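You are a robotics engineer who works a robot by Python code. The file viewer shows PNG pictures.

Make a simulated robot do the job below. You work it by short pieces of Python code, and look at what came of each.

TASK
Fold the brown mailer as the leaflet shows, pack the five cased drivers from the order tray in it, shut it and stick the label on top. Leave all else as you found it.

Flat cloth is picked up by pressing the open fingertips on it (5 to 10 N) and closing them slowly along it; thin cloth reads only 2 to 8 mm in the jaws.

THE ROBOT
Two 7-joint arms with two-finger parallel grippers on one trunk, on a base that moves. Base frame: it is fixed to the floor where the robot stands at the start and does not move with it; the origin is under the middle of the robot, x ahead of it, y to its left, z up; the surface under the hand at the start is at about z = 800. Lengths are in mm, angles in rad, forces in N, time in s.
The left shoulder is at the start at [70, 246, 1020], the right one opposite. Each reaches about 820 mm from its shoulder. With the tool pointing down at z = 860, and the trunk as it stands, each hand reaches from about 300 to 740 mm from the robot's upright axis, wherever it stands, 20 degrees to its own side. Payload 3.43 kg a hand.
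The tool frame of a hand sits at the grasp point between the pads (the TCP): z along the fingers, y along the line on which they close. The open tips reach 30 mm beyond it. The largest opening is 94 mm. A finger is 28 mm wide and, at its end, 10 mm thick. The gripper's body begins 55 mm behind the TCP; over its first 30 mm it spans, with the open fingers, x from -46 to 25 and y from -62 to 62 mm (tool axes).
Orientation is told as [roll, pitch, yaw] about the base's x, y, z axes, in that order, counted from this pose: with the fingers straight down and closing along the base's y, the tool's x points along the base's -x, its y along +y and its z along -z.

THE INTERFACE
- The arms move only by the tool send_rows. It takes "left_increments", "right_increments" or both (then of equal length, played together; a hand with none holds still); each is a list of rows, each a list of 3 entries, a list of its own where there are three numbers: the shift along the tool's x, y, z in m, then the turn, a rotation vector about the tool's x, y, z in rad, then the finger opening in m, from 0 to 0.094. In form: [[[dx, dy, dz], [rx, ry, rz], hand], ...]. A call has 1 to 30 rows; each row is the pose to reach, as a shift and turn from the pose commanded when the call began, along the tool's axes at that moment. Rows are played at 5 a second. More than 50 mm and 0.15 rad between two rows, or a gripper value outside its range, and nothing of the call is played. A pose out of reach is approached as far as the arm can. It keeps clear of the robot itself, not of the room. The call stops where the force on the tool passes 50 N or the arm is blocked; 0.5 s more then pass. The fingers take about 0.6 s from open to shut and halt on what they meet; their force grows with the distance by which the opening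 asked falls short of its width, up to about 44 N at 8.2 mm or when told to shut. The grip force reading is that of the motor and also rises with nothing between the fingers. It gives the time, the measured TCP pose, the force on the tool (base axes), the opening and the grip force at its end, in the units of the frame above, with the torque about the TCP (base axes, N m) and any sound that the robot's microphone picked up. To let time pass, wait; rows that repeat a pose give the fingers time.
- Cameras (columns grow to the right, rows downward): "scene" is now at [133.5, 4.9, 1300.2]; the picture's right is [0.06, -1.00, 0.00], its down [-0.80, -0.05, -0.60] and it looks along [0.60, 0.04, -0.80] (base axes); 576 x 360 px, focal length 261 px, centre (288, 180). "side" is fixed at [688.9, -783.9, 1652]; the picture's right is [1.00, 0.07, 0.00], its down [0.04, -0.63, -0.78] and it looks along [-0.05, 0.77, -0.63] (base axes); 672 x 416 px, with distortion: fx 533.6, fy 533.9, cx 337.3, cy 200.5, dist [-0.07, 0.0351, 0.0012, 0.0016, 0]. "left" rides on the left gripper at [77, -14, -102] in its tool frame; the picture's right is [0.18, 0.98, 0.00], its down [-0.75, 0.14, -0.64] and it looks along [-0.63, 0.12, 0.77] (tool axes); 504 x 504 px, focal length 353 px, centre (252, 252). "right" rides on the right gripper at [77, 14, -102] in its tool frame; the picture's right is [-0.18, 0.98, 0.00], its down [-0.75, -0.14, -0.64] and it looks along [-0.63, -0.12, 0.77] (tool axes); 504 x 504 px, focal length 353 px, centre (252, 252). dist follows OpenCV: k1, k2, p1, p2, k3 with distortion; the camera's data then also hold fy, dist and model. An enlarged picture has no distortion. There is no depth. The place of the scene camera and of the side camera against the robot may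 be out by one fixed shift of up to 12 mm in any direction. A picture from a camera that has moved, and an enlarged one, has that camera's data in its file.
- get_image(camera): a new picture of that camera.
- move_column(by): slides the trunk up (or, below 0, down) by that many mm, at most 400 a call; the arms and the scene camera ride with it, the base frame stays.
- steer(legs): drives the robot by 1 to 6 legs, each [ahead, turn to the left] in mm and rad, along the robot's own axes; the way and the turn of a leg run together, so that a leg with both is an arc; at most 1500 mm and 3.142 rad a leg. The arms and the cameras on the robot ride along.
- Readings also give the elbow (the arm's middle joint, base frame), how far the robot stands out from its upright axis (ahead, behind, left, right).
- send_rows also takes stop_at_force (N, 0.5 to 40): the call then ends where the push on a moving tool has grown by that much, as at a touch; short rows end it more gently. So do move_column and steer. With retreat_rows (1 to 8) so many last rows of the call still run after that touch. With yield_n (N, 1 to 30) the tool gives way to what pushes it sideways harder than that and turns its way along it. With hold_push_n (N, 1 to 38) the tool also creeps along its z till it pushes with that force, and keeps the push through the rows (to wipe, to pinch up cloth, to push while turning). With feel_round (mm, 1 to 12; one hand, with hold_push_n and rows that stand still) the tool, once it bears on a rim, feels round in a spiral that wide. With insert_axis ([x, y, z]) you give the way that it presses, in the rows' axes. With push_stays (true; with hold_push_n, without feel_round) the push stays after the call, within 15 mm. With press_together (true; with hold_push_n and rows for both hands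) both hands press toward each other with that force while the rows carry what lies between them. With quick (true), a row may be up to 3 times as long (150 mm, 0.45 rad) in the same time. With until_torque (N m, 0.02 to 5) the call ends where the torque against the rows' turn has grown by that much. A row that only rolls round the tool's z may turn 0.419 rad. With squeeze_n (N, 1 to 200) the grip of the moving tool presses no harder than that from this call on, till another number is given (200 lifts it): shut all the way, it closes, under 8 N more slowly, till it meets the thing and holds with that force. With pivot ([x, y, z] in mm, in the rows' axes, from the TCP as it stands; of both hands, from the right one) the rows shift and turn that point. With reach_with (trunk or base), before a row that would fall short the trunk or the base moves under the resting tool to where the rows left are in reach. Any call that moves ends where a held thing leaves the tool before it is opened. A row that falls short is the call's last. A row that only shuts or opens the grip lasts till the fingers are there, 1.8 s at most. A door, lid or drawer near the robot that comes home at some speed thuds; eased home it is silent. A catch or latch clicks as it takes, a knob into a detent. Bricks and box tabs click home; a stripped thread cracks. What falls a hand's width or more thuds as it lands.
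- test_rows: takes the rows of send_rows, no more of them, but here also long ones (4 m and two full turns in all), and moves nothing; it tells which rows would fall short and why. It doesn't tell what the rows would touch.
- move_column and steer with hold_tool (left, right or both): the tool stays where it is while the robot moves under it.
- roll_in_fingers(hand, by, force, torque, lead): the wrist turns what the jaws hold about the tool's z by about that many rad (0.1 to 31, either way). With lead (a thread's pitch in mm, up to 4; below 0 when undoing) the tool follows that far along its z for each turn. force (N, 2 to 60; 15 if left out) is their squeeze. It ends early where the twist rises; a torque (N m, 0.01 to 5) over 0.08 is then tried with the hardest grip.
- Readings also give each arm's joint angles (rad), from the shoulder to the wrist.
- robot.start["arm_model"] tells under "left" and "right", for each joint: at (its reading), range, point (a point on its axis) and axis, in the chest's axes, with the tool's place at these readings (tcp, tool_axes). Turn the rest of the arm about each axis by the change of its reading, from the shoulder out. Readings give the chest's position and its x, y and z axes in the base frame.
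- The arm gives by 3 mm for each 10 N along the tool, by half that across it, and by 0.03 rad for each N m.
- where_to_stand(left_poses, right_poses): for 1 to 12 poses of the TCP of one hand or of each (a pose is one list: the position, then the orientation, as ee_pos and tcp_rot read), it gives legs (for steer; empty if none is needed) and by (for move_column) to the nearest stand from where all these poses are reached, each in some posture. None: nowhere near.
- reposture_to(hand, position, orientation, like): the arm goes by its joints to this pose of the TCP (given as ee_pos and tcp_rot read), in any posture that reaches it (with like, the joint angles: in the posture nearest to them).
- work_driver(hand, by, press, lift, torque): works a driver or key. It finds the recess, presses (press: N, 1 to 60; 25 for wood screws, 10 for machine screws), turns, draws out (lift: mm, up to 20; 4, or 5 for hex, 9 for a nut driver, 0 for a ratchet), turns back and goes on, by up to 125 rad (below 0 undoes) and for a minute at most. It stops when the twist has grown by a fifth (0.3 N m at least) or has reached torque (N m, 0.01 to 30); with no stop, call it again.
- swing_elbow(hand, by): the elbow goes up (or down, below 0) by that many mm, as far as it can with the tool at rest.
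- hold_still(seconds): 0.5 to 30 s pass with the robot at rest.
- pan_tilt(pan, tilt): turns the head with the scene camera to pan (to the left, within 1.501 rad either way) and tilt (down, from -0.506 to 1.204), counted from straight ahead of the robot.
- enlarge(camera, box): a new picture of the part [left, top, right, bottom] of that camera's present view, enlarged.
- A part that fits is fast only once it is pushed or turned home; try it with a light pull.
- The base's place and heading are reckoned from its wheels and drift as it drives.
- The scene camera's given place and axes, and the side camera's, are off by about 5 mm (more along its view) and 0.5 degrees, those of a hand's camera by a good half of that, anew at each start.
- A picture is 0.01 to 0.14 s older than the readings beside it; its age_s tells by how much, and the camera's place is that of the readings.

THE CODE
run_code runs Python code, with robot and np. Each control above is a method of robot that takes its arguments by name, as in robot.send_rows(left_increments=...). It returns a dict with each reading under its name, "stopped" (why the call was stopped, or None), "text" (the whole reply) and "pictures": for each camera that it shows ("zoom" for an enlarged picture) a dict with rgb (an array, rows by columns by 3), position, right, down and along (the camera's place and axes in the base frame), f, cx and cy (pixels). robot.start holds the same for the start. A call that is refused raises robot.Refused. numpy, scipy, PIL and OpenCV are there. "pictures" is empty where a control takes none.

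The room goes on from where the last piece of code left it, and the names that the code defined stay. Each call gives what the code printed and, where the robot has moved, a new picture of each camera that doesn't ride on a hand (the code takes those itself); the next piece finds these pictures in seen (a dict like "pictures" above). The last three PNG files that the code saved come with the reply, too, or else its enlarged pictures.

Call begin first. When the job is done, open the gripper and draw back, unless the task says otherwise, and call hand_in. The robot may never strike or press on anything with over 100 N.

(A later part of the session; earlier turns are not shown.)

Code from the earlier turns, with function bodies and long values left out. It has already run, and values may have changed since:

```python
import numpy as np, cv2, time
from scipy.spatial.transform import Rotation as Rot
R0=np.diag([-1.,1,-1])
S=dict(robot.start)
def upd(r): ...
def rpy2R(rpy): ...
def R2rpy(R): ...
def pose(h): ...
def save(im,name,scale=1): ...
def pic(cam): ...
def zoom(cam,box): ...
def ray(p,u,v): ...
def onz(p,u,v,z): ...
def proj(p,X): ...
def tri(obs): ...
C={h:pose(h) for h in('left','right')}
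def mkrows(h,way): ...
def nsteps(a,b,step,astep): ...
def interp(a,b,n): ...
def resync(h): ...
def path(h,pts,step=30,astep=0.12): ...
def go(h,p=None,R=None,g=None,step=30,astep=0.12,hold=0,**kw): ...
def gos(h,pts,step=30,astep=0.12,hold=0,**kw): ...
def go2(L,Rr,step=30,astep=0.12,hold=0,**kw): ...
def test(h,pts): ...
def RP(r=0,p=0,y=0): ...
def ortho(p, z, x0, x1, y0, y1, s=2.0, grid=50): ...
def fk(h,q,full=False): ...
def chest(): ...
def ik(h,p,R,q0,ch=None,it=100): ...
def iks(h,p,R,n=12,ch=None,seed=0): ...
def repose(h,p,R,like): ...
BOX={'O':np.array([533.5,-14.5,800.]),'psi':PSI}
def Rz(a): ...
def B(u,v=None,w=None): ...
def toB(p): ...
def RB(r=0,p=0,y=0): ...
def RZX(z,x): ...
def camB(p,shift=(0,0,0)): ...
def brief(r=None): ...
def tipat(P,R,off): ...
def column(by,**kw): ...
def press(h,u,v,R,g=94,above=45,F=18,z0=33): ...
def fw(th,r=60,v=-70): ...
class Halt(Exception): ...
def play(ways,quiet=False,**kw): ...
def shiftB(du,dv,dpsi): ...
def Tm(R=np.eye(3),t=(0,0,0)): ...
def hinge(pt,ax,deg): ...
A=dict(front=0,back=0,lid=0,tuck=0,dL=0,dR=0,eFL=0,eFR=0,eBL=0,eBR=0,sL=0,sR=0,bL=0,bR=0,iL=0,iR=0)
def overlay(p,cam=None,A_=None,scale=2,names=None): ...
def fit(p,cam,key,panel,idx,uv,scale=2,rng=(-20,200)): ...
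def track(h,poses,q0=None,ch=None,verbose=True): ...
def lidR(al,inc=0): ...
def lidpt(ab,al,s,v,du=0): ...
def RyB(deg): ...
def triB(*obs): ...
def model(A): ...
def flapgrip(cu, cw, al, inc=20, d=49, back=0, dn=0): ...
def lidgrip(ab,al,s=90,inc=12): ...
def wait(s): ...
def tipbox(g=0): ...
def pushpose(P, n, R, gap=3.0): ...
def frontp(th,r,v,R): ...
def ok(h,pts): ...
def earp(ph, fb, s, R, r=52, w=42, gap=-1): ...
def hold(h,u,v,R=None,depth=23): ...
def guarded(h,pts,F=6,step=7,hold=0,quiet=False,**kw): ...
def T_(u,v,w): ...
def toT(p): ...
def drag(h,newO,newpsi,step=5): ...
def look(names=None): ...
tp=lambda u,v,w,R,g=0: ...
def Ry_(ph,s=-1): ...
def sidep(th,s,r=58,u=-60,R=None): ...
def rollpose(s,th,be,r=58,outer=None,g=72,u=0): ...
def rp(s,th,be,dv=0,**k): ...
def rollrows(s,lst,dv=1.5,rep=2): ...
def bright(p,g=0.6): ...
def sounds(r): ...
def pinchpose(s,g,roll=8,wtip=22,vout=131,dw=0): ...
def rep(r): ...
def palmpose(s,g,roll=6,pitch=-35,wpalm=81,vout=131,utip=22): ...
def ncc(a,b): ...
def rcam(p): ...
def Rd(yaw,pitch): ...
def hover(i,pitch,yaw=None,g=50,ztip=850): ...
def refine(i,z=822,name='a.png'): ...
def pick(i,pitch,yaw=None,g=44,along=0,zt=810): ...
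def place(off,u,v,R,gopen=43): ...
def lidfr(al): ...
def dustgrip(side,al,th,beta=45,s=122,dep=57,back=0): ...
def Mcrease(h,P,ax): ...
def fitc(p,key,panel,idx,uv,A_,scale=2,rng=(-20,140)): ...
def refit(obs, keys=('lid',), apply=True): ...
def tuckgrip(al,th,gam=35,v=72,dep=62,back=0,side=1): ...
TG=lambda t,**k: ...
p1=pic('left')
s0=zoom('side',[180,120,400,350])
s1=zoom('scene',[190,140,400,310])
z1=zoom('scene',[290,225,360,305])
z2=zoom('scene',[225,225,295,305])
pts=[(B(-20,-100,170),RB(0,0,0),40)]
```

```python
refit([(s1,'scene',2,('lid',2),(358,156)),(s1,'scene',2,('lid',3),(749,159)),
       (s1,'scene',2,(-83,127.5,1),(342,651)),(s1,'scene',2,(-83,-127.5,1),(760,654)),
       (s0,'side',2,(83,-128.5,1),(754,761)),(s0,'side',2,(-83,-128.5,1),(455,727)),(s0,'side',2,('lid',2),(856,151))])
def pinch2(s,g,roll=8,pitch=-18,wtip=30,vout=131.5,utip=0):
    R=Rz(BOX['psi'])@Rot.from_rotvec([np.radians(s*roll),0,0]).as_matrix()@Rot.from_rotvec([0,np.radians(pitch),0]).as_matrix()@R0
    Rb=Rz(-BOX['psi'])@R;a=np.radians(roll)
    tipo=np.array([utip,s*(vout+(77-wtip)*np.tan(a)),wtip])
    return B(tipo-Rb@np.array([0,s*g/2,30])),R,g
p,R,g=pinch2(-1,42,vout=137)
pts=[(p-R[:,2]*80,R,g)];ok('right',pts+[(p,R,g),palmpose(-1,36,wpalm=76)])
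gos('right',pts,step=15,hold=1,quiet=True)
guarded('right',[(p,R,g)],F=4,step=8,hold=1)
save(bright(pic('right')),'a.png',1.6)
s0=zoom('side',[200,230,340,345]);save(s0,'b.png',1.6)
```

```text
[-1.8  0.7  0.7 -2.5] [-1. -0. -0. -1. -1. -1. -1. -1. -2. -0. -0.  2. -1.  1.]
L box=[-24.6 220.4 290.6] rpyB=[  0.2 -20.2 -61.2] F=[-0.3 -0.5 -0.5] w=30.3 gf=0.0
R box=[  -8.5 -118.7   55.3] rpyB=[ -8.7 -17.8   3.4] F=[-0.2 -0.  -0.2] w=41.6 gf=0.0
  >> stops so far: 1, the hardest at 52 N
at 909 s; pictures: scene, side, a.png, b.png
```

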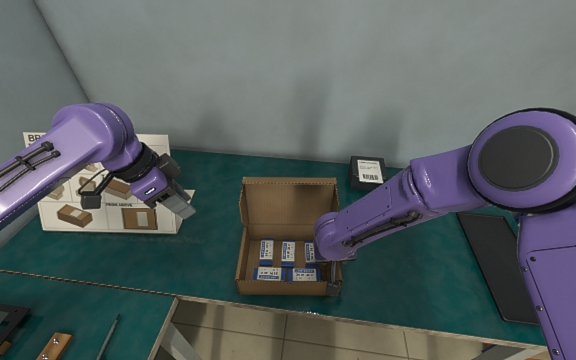

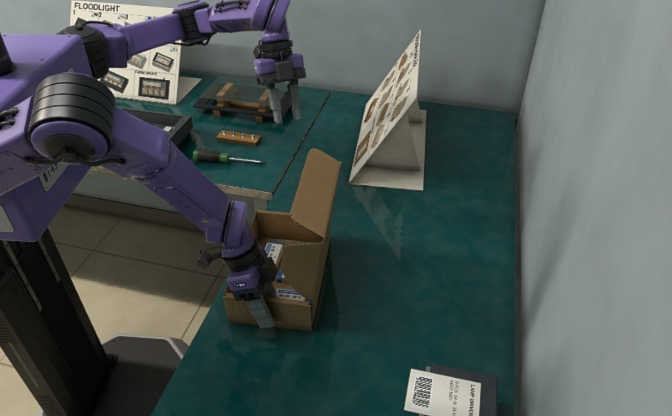

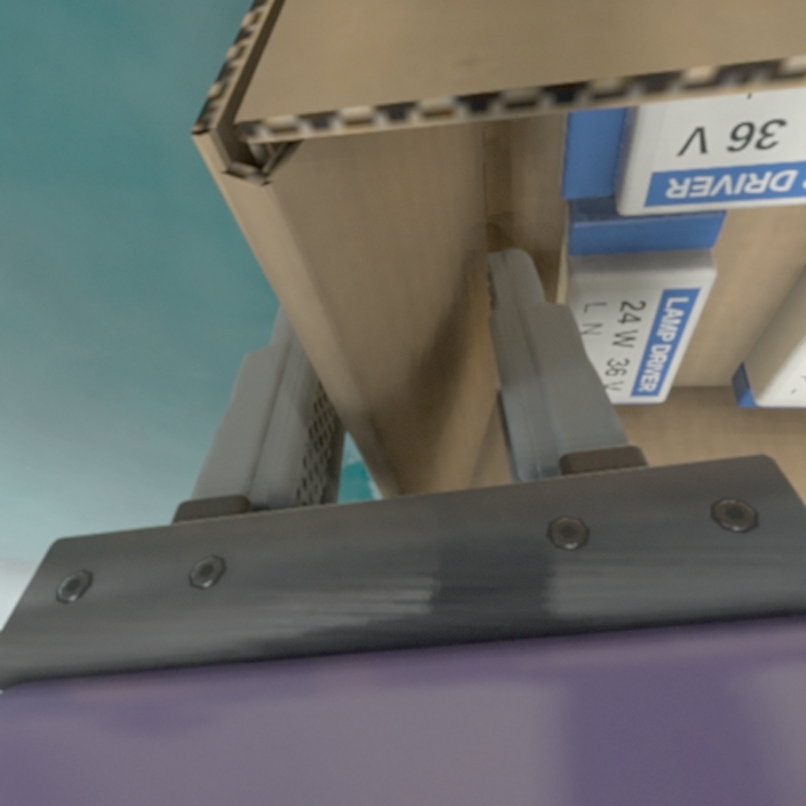

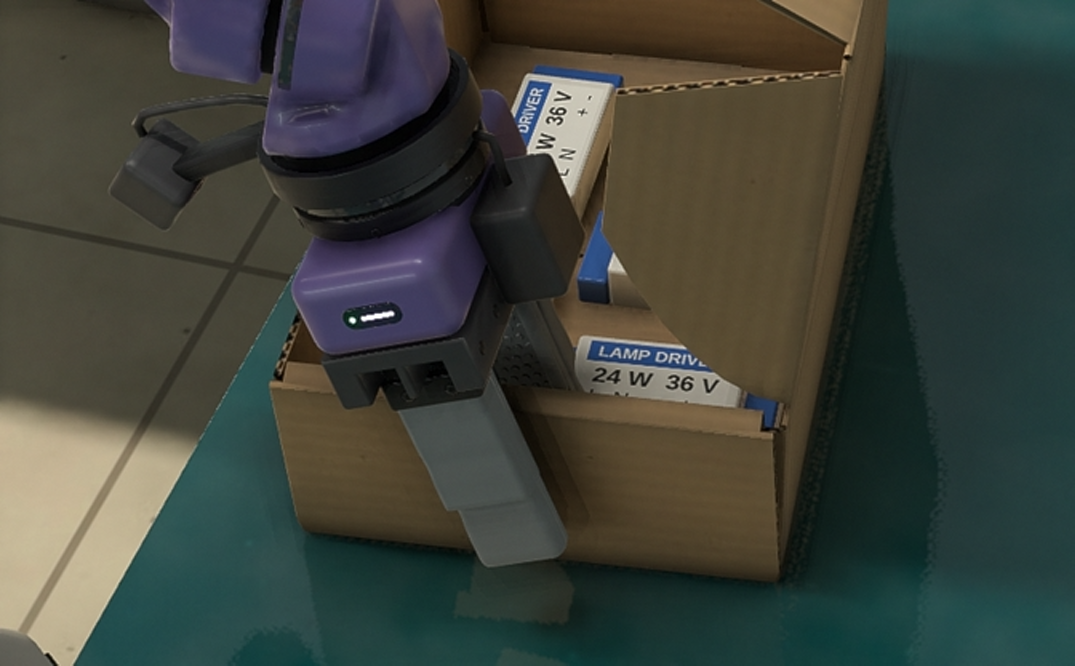

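```python
p,R,_=pinch2(-1,30,vout=132);r=go('right',p,R,32,step=3,hold=1,quiet=True);rep(r)
p,R,_=pinch2(-1,21,vout=131)
r=go('right',p,R,0,step=1.5,hold=8,squeeze_n=18,quiet=True);rep(r)
a=bright(pic('right'))
if not sounds(r):
    for d in(4,8):
        r=go('right',p+[0,0,-d],R,0,step=2,hold=2,quiet=True);rep(r)
        if sounds(r): break
save(np.hstack([a,bright(pic('right'))]),'a.png',1.5)
```

```text
30.3 0.2 | 31.7 0.1 [-24.6 220.4 290.6] [  -7.7 -119.2   56.2] [0.2, -0.2, 0.6] [0.0, -0.9, 0.6] [-0.02, 0.04, 0.01] [0.0, 0.0, -0.01] []
30.3 0.0 | 16.8 15.1 [-24.8 220.4 290.6] [  -6.7 -121.2   57.6] [0.7, 0.1, 0.3] [-0.5, 0.7, 0.8] [-0.01, -0.02, 0.0] [0.75, -0.25, -0.05] []
30.3 0.0 | 16.9 15.5 [-25.  219.9 290.8] [  -6.7 -121.2   57.1] [-0.6, -0.1, -0.1] [0.2, -0.6, 11.4] [0.04, 0.0, -0.03] [0.83, 0.39, 0.05] []
30.3 0.1 | 16.9 15.7 [-25.7 219.  292.5] [  -8.3 -120.8   56.5] [-0.8, 0.1, -0.4] [0.1, -2.9, 19.1] [-0.01, -0.03, 0.01] [0.84, 0.1, -0.02] []
at 914 s; pictures: scene, side, a.png
```

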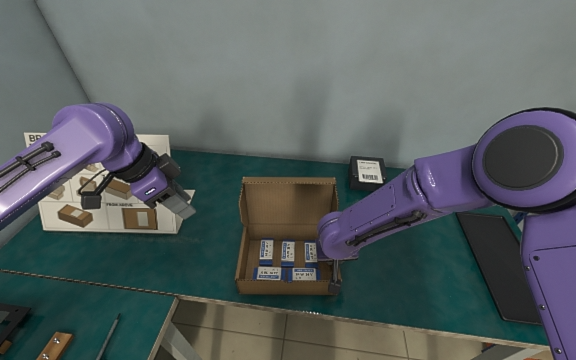

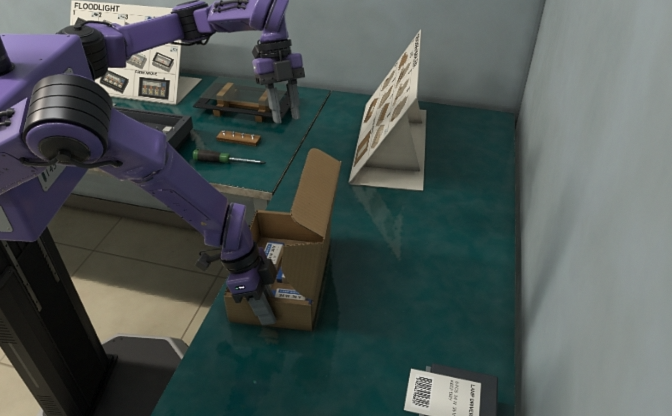

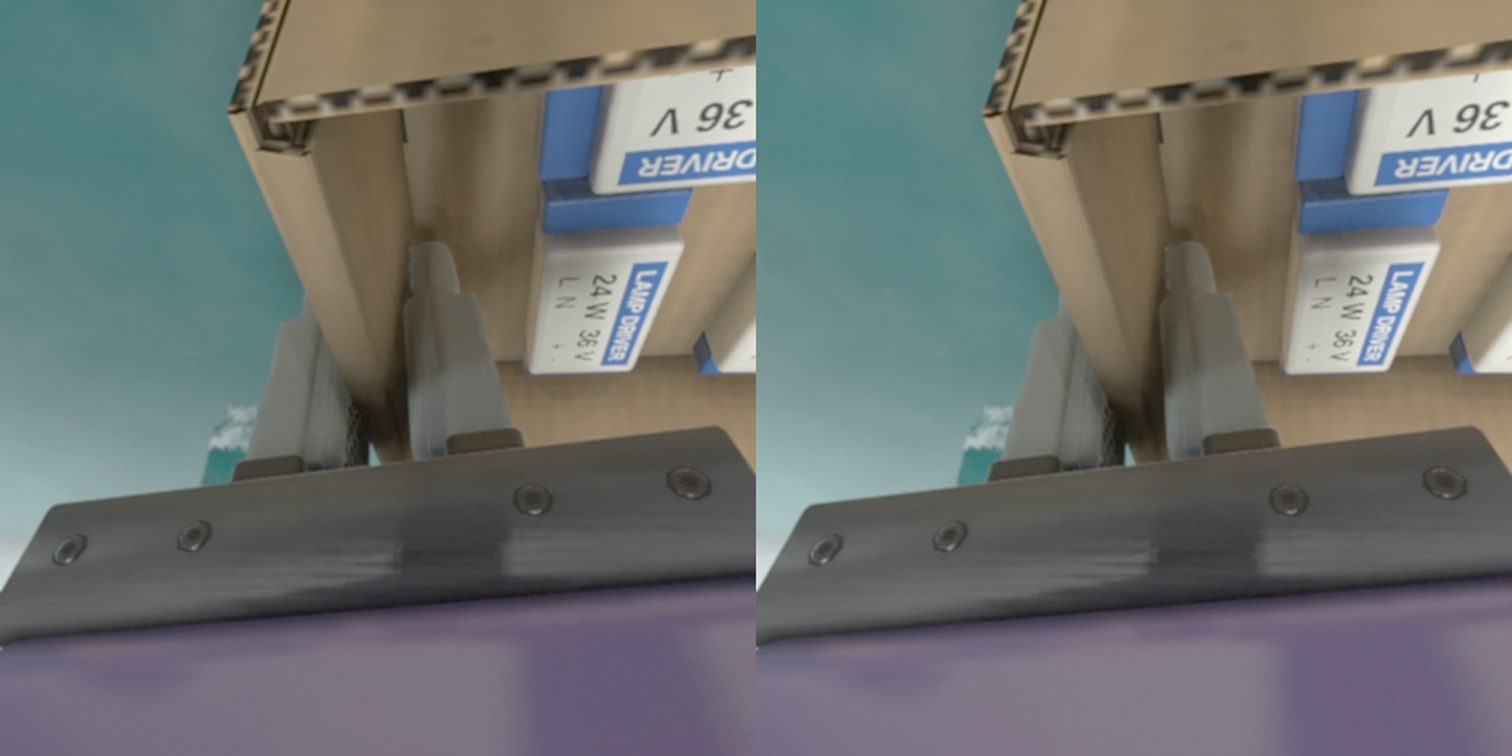

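```python
print(S['text'][-600:])
r=go('right',p,R,0,step=4,quiet=True);rep(r)
r=go('right',g=36,hold=3,squeeze_n=200,quiet=True);rep(r)
a=bright(zoom('right',[130,30,330,230]))
pp=palmpose(-1,36,wpalm=100,vout=134)
ok('right',[pp,palmpose(-1,36,wpalm=72,vout=132)])
gos('right',[pp],step=8,astep=.08,quiet=True)
r=gos('right',[palmpose(-1,36,wpalm=74,vout=132)],step=3,stop_at_force=4);rep(r)
p_,R_=pose('right');print('palm edge',toB(p_+R_@[25,0,-55]),'tip',toB(p_+R_@[14,0,30]))
save(a,'a.png',1.5)
s0=zoom('side',[200,230,340,345]);save(s0,'b.png',1.6)
```

```text
t_mean force: [0.27, -2.58, 19.54]
right_torque: [0.84, 0.1, -0.02]
right_width: 16.9
right_grasp_force: 15.7
right_joint angles: [2.143, 0.049, 0.408, 1.819, -1.333, -0.627, 1.719]
right_elbow: [329.2, -250.1, 1318.0]
right joints allow a turn about the tool's z of: [1.571, -4.712]
trunk travel left (down, up): [-761.0, 79.0]
robot x, y, heading: [1.2, -2.0, -0.001]
stands out: [556.0, 272.0, 552.0, 311.0]
chest position: [-2.4, 1.4, 1180.7]
chest axes: [[1.0, -0.0001, 0.0019], [0.0001, 1.0, -0.0001], [-0.0019, 0.0001, 1.0]]
head pan, tilt: [-0.049, 0.749]
stops so far: 1, the hardest at 52 N
30.3 0.1 | 16.9 15.4 [-24.4 219.6 292. ] [  -8.2 -120.8   56.5] [-0.2, 0.2, -0.8] [-1.1, -0.5, 3.4] [0.01, 0.0, -0.01] [0.81, -0.19, -0.05] []
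30.3 0.1 | 35.9 0.1 [-24.  219.7 292. ] [  -7.8 -120.4   56.5] [-0.5, -0.4, 0.0] [0.8, -0.3, 0.2] [0.02, -0.02, -0.01] [-0.01, -0.05, -0.02] []
L box=[-24.3 219.7 291.9] rpyB=[  0.4 -20.2 -61.3] F=[ 0.9 -1.1  0.9] w=30.3 gf=0.0
R box=[   5.9 -116.4   49.2] rpyB=[ -7.8 -34.6   5. ] F=[ 0.2 -0.4  1.8] w=35.9 gf=0.1
  >> stops so far: 1, the hardest at 52 N
  >> stopped in row 9 (right hand): the force on the tool changed by as much as was asked; the commanded pose now lies on the row's line, as far along as the tool got
30.3 0.0 | 35.9 0.1 [-24.3 219.7 291.9] [   5.9 -116.4   49.2] [0.8, -1.1, 0.9] [0.2, -0.4, 1.8] [0.02, 0.03, 0.0] [0.03, 0.1, 0.01] []
palm edge [ -46.1 -113.5   79.8] tip [  11.5 -120.    16.8]
at 919 s; pictures: scene, side, a.png, b.png
```

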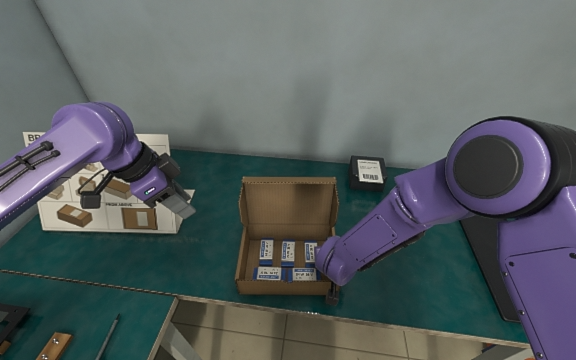

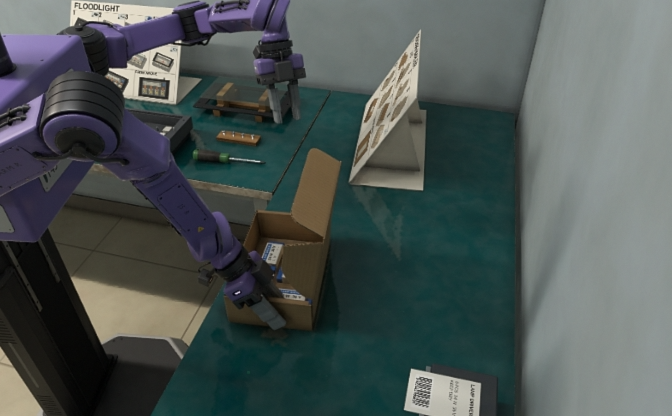

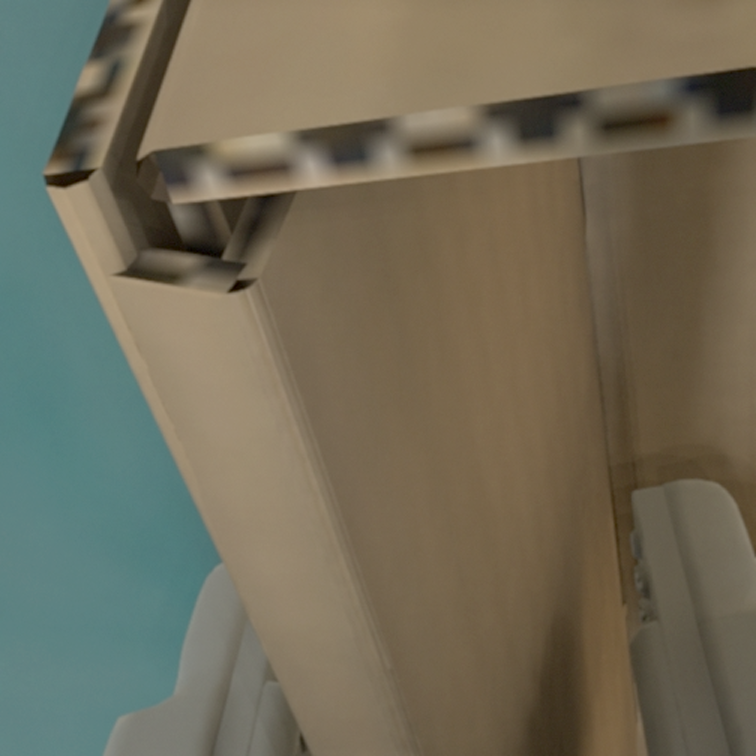

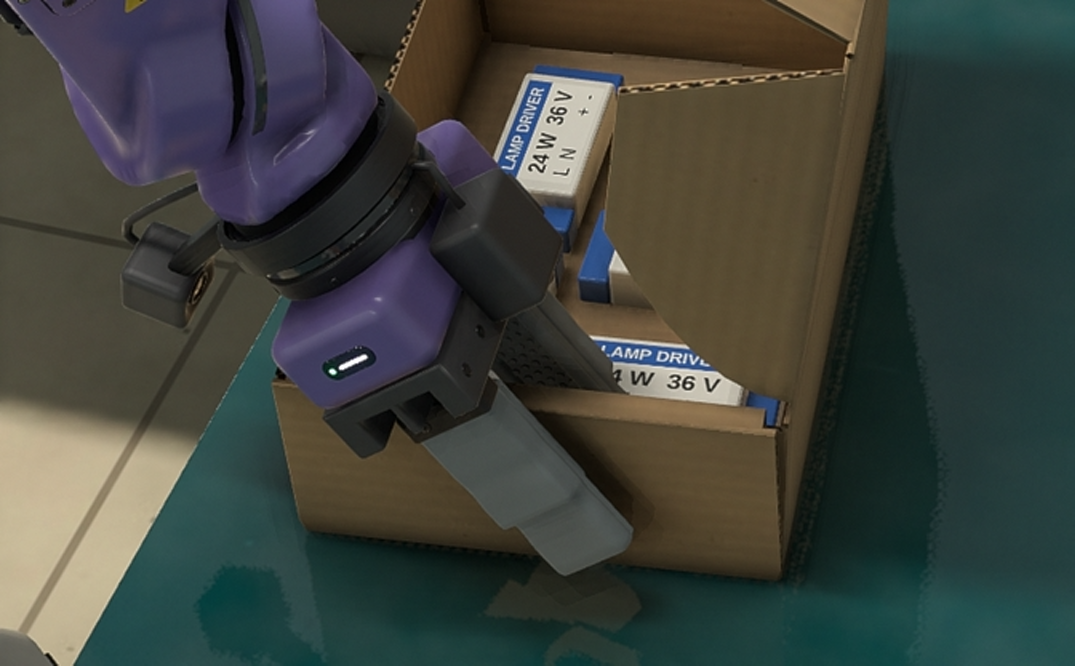

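```python
print(sounds(r))
p,R,_=palmpose(-1,26,wpalm=80,vout=131);r=go('right',p,R,28,step=2,hold=1,quiet=True);rep(r)
p,R,_=palmpose(-1,19,wpalm=79,vout=131)
r=go('right',p,R,0,step=1.5,hold=8,squeeze_n=12,quiet=True);rep(r)
a=bright(zoom('right',[130,0,330,200]))
for d in(3,6):
    r=go('right',p+[0,0,-d],R,0,step=1.5,hold=3,quiet=True);rep(r)
    if sounds(r): break
save(np.hstack([a,bright(zoom('right',[130,0,330,200]))]),'a.png',1.5)
s0=zoom('side',[200,230,340,345]);save(s0,'b.png',1.6)
```

```text
[]
30.3 0.0 | 27.7 0.5 [-24.9 220.5 290. ] [   5.5 -118.9   48.9] [-0.1, -0.4, 0.0] [2.3, 2.4, 3.5] [-0.01, 0.0, -0.05] [-0.06, 0.28, -0.09] []
30.3 0.0 | 16.3 10.4 [-25.2 220.4 290.2] [   5.6 -123.5   49.6] [0.6, 1.4, -0.1] [0.2, 3.2, 5.7] [0.04, -0.02, 0.0] [0.38, 0.27, 0.02] []
30.3 0.1 | 16.2 10.2 [-25.1 220.8 291. ] [   5.6 -123.5   49.6] [-0.4, -0.4, 0.1] [1.8, 2.6, 12.2] [-0.02, -0.04, 0.0] [0.37, 0.38, -0.01] []
30.3 0.0 | 16.3 10.1 [-25.6 220.9 291.2] [   4.8 -122.8   48.4] [-0.3, -1.0, 0.0] [0.5, 0.9, 16.9] [0.01, -0.03, -0.01] [0.44, 0.44, -0.04] []
at 925 s; pictures: scene, side, a.png, b.png
```

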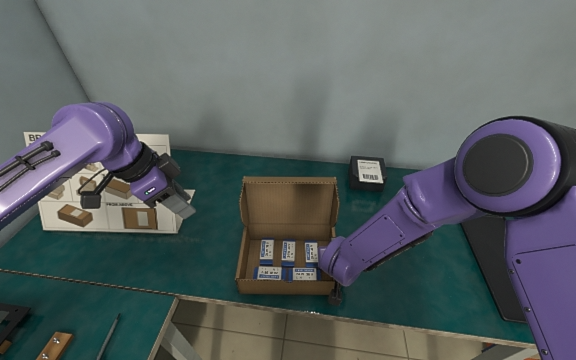

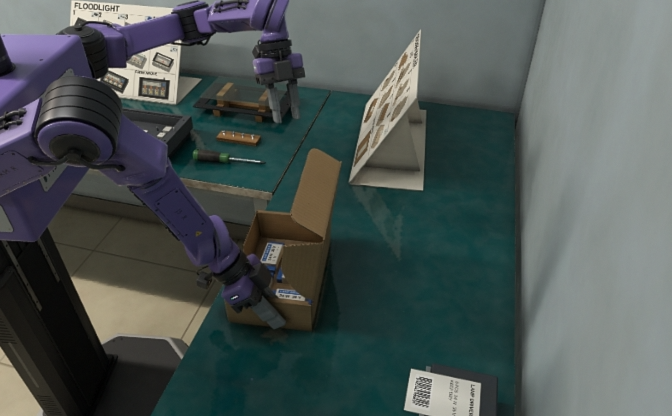

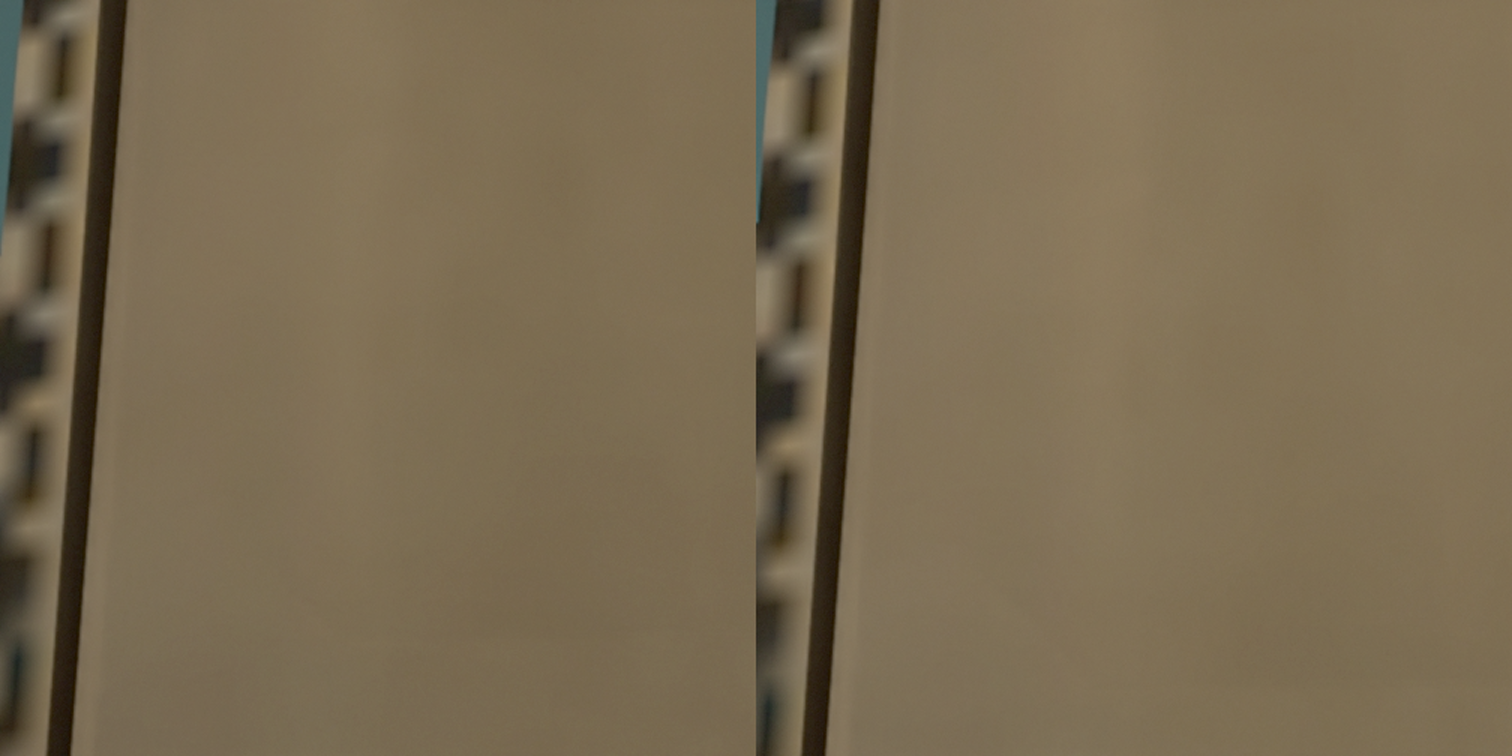

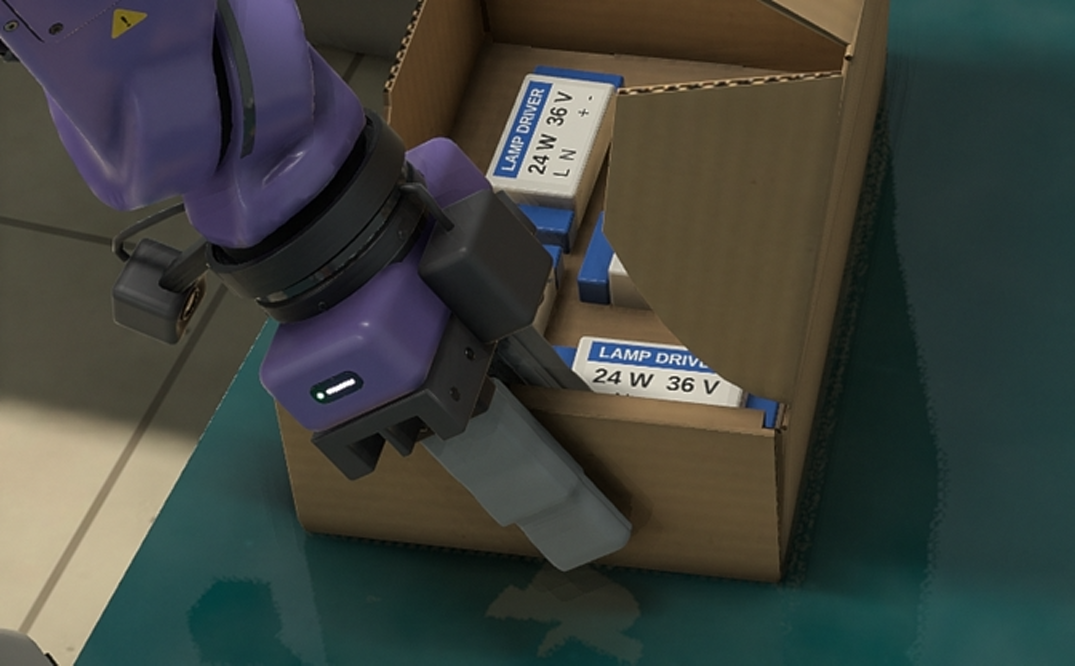

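```python
r=go('right',p+[0,0,-1],R,0,step=1.5,hold=1,quiet=True);rep(r)
pts=[(B(-60,150,220),RB(0,0,-90),80),(B(-45,75,140),RB(0,-8,-90),80)]
ok('left',pts);r=gos('left',pts,step=20,hold=2,quiet=True);rep(r)
pl=pic('left');save(bright(pl),'a.png',1.5)
uv=proj(camB(pl),np.array([[0,-119,3.]]))[0];print(uv)
zl=zoom('left',[uv[0]-110,uv[1]-80,uv[0]+110,uv[1]+80]);save(bright(zl),'b.png',2)
```

```text
30.3 0.2 | 16.3 10.2 [-24.7 221.3 290.9] [   4.8 -122.8   48.3] [-0.1, 0.6, -0.3] [0.2, 4.0, 6.8] [0.0, 0.02, 0.02] [0.34, 0.2, -0.09] []
79.5 0.0 | 16.3 10.0 [-46.5  73.9 140.5] [   4.8 -122.9   48.3] [-0.3, -0.8, -0.1] [1.5, 3.7, 6.7] [0.01, 0.01, 0.02] [0.38, 0.27, 0.02] []
[265.7 276.3]
at 930 s; pictures: scene, side, a.png, b.png
```

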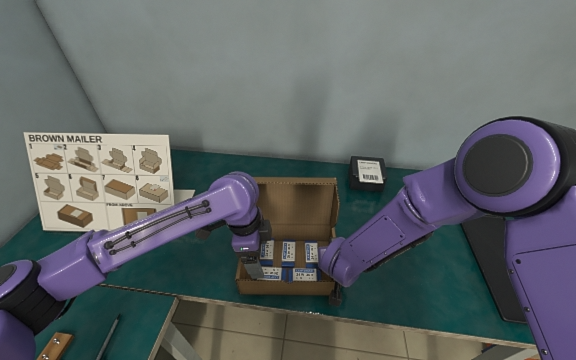

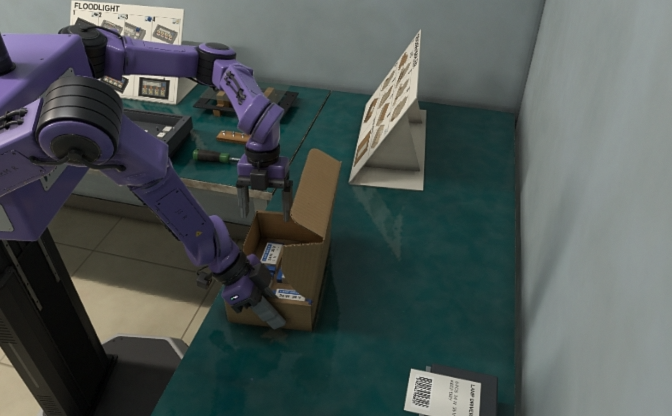

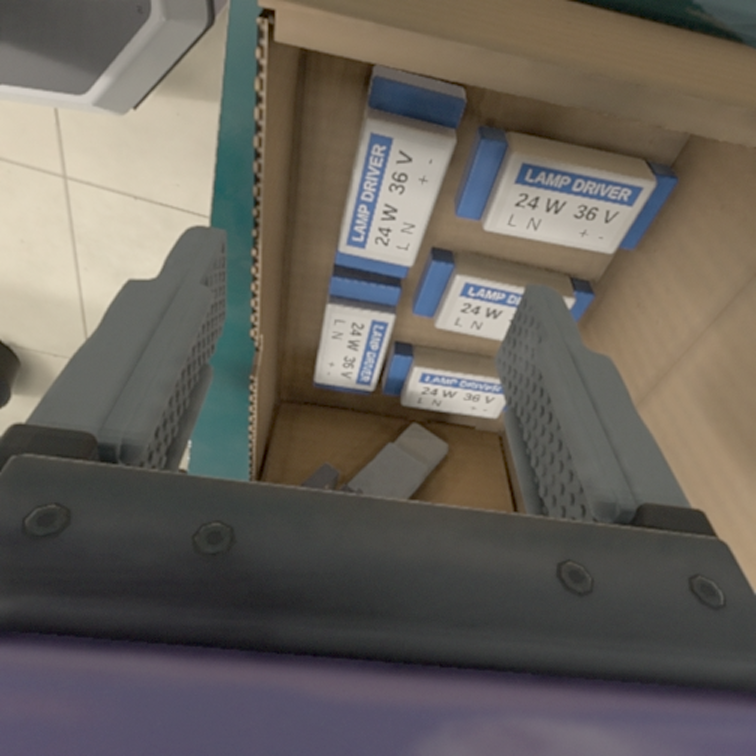

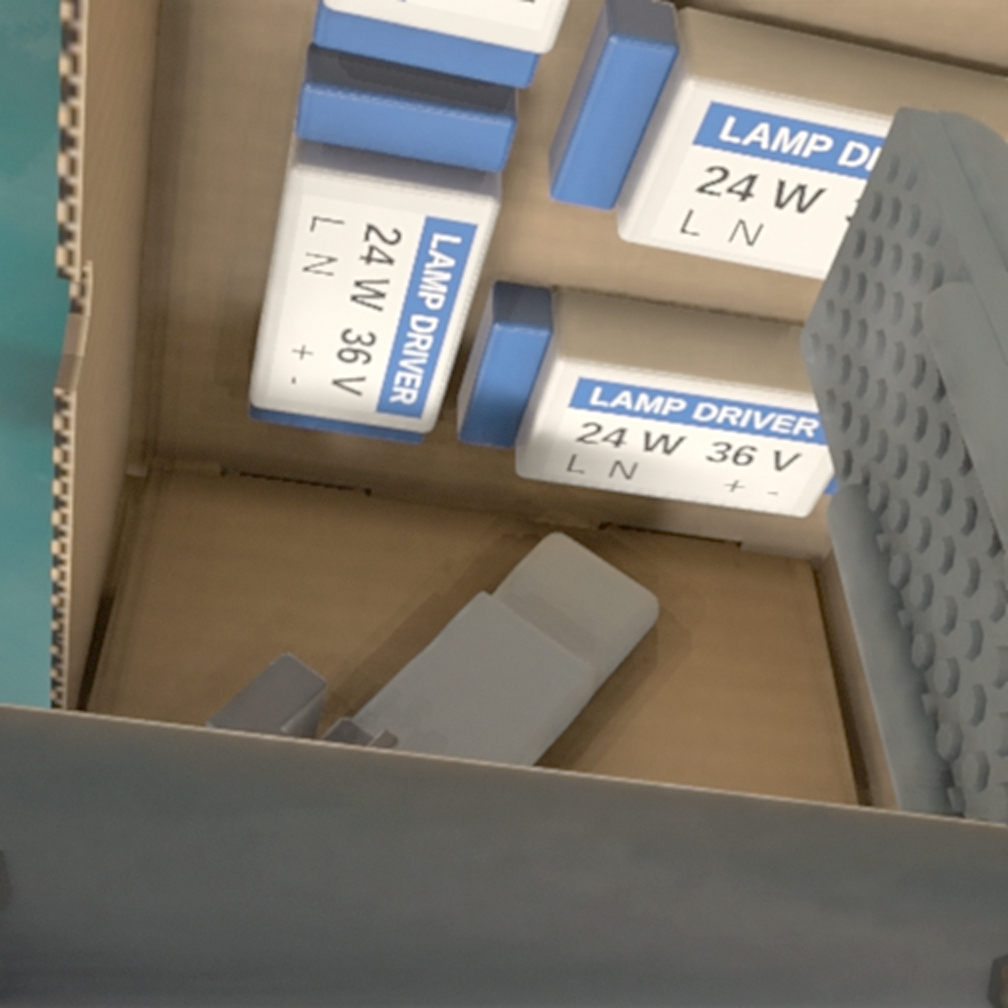

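```python
zb=[uv[0]-100,uv[1]-40,uv[0]+90,uv[1]+40]
def zf(): return bright(zoom('left',zb))[150:350]
ims=[zf()]
p,R=C['right']
r=go('right',p+[0,0,-2],R,0,step=1.5,hold=2,quiet=True);rep(r)
for g in(18,22,26,32):
    r=go('right',g=g,hold=4,squeeze_n=200,quiet=True);rep(r);ims.append(zf())
save(np.vstack(ims),'a.png',1.5)
```

```text
79.5 0.1 | 16.3 10.0 [-47.   73.7 140.7] [   4.8 -122.9   48.3] [0.3, 0.5, -0.1] [-1.2, 4.0, 9.5] [0.0, 0.02, -0.01] [0.39, 0.23, -0.03] []
79.5 0.2 | 17.7 0.2 [-44.9  74.2 139.3] [   4.7 -123.3   48.8] [0.4, -0.2, 0.2] [0.6, -0.2, 2.7] [-0.02, -0.03, -0.03] [0.04, 0.12, 0.04] []
79.5 0.0 | 21.6 0.1 [-44.9  74.3 139.3] [   5.  -123.9   49.8] [-0.6, 0.0, 0.6] [0.7, -1.1, 2.5] [0.0, 0.0, -0.03] [0.07, 0.2, 0.02] []
79.5 0.2 | 25.4 0.0 [-44.9  74.3 139.3] [   4.9 -124.    49.7] [1.1, -0.6, -0.3] [-0.5, 0.0, 2.4] [0.03, -0.02, -0.01] [0.04, 0.18, 0.02] []
79.5 0.0 | 31.9 0.0 [-44.9  74.3 139.3] [   3.9 -122.3   47.5] [0.0, -0.1, -0.5] [-0.1, -0.6, 2.7] [-0.01, -0.02, -0.03] [0.05, 0.18, -0.01] []
at 937 s; pictures: scene, side, a.png
```

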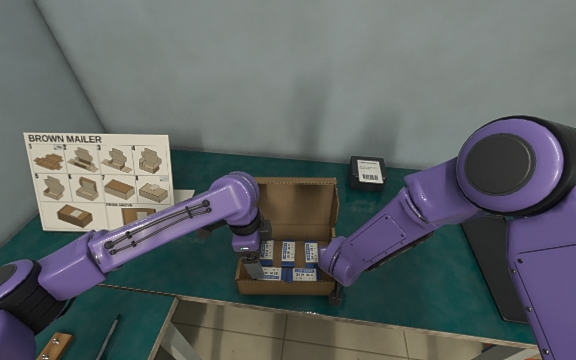

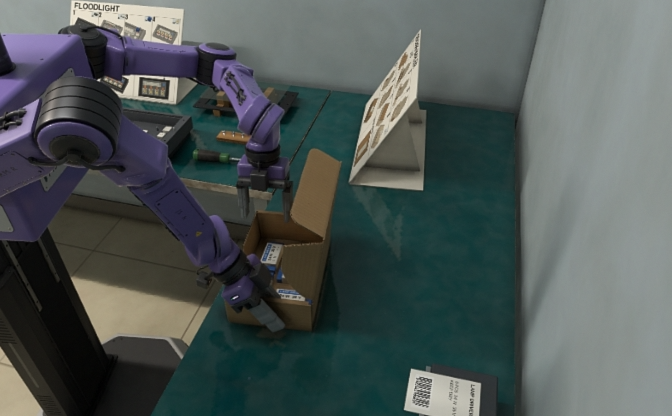

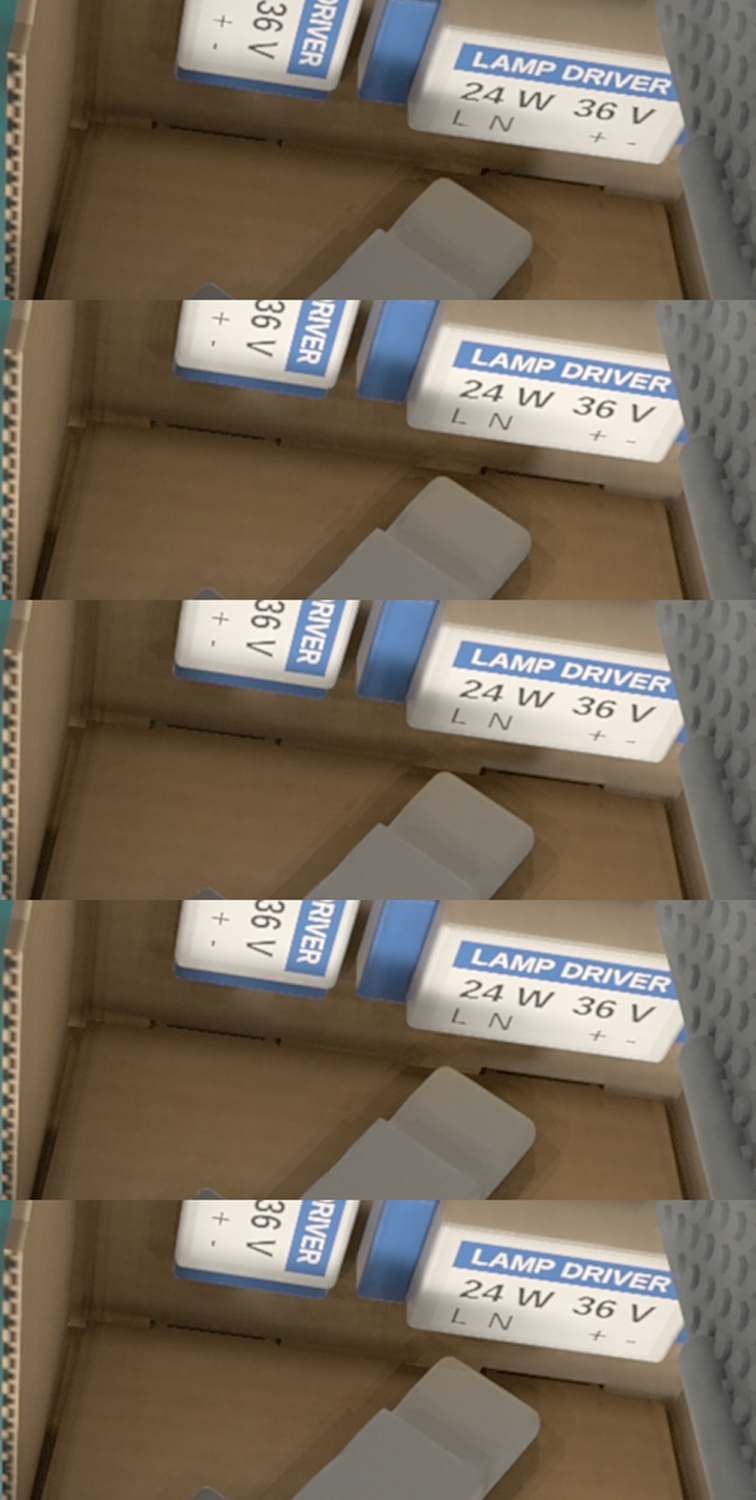

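```python
ims=[]
p,R=pose('right')
for d in(4,8):
    r=go('right',p+[0,0,-d],R,step=2,hold=3,quiet=True);rep(r)
zb2=[uv[0]-85,uv[1]-30,uv[0]+5,uv[1]+20]
ims.append(bright(zoom('left',zb2))[130:370])
r=go('right',p+[0,0,20],R,step=5,hold=3,quiet=True);rep(r)
ims.append(bright(zoom('left',zb2))[130:370])
r=wait(2);rep(r)
ims.append(bright(zoom('left',zb2))[130:370])
save(np.vstack(ims),'a.png',2)
```

```text
79.5 0.1 | 31.9 0.0 [-45.3  74.2 139.4] [   5.  -123.9   46.4] [-0.2, -1.3, -0.1] [1.9, -3.2, 9.4] [0.02, 0.0, 0.0] [0.16, 0.53, 0.15] ['heard: click, click']
79.5 0.0 | 31.9 0.1 [-46.   72.  140.2] [   4.6 -123.9   44.9] [-0.5, 0.2, 0.2] [1.8, -4.1, 17.1] [0.01, 0.02, 0.0] [0.23, 0.93, 0.2] []
79.5 0.0 | 31.9 0.1 [-44.4  73.6 140.1] [   4.3 -121.3   66.8] [0.4, -0.8, -0.6] [-0.7, -0.1, 0.4] [0.02, -0.01, -0.02] [-0.02, -0.03, 0.01] []
79.5 0.1 | 31.9 0.1 [-44.5  73.6 140. ] [   4.2 -121.3   66.6] [-0.1, -0.9, 0.0] [0.6, 0.3, 0.4] [-0.01, -0.02, -0.01] [0.01, 0.0, -0.05] []
at 943 s; pictures: scene, side, a.png
```

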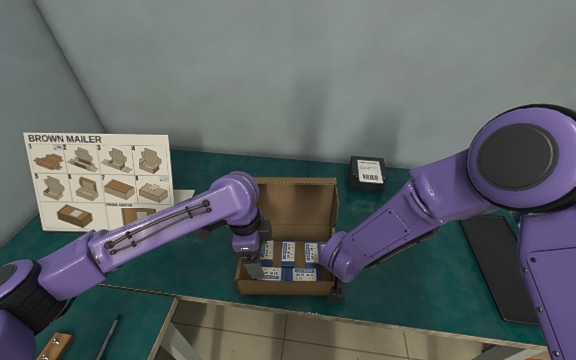

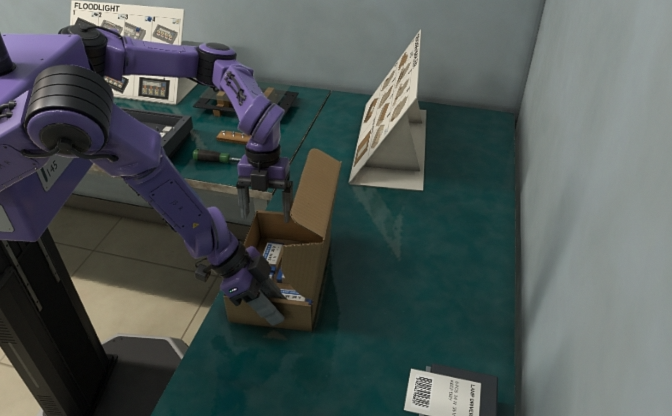

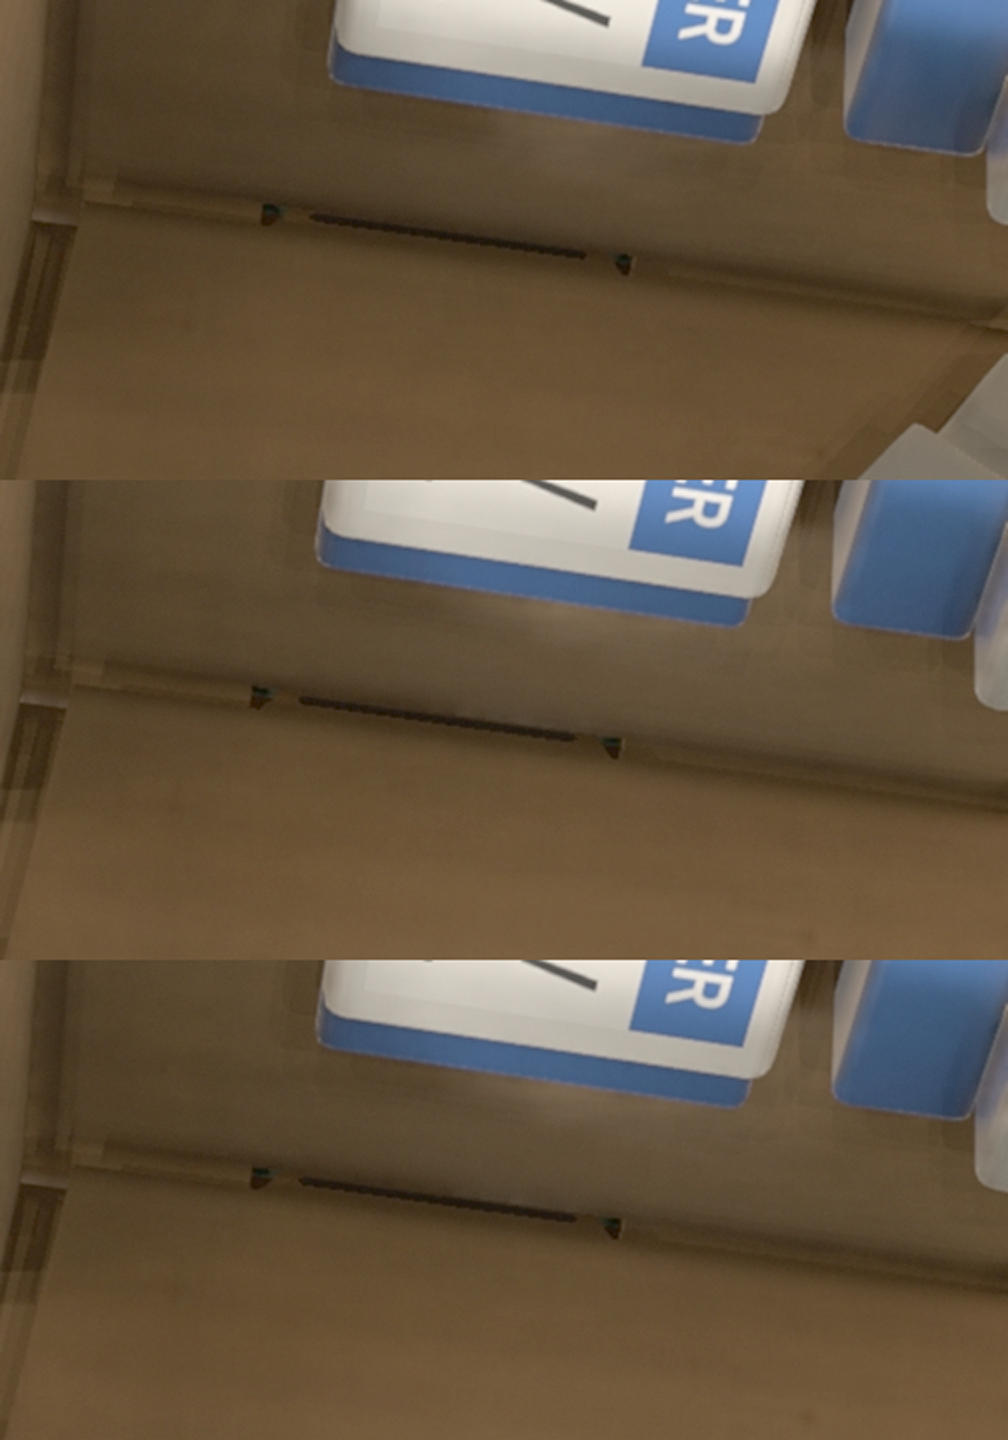

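```python
pts=[(B(-60,150,220),RB(0,0,-90),40),(B(-80,230,220),RB(0,0,-30),36)]
ok('left',pts);gos('left',pts,step=25,quiet=True)
pts=[(B(-15,-117,100),RB(-6,-15,0),36),(B(-40,-115,160),RB(0,0,0),36),(B(-60,-110,160),RB(0,0,60),80),(B(-45,-60,140),RB(0,-8,90),80)]
ok('right',pts);r=gos('right',pts,step=15,hold=2,quiet=True);rep(r)
pr=rcam(pic('right'));save(bright(pr),'a.png',1.5)
uv=proj(camB(pr),np.array([[-40,119,3.],[40,119,3]]));print(uv)
ims=[bright(zoom('right',[u-45,v-25,u+45,v+25]))[130:370] for u,v in uv];save(np.vstack(ims),'b.png',2)
```

```text
35.6 0.0 | 80.1 0.1 [-79.8 230.9 219.1] [-44.7 -59.6 138.5] [-0.6, 0.4, 0.4] [-0.4, 0.1, 0.3] [-0.01, 0.0, 0.0] [0.0, -0.01, 0.01] []
[[281.1 262.8]
 [203.2 273. ]]
at 952 s; pictures: scene, side, a.png, b.png
```

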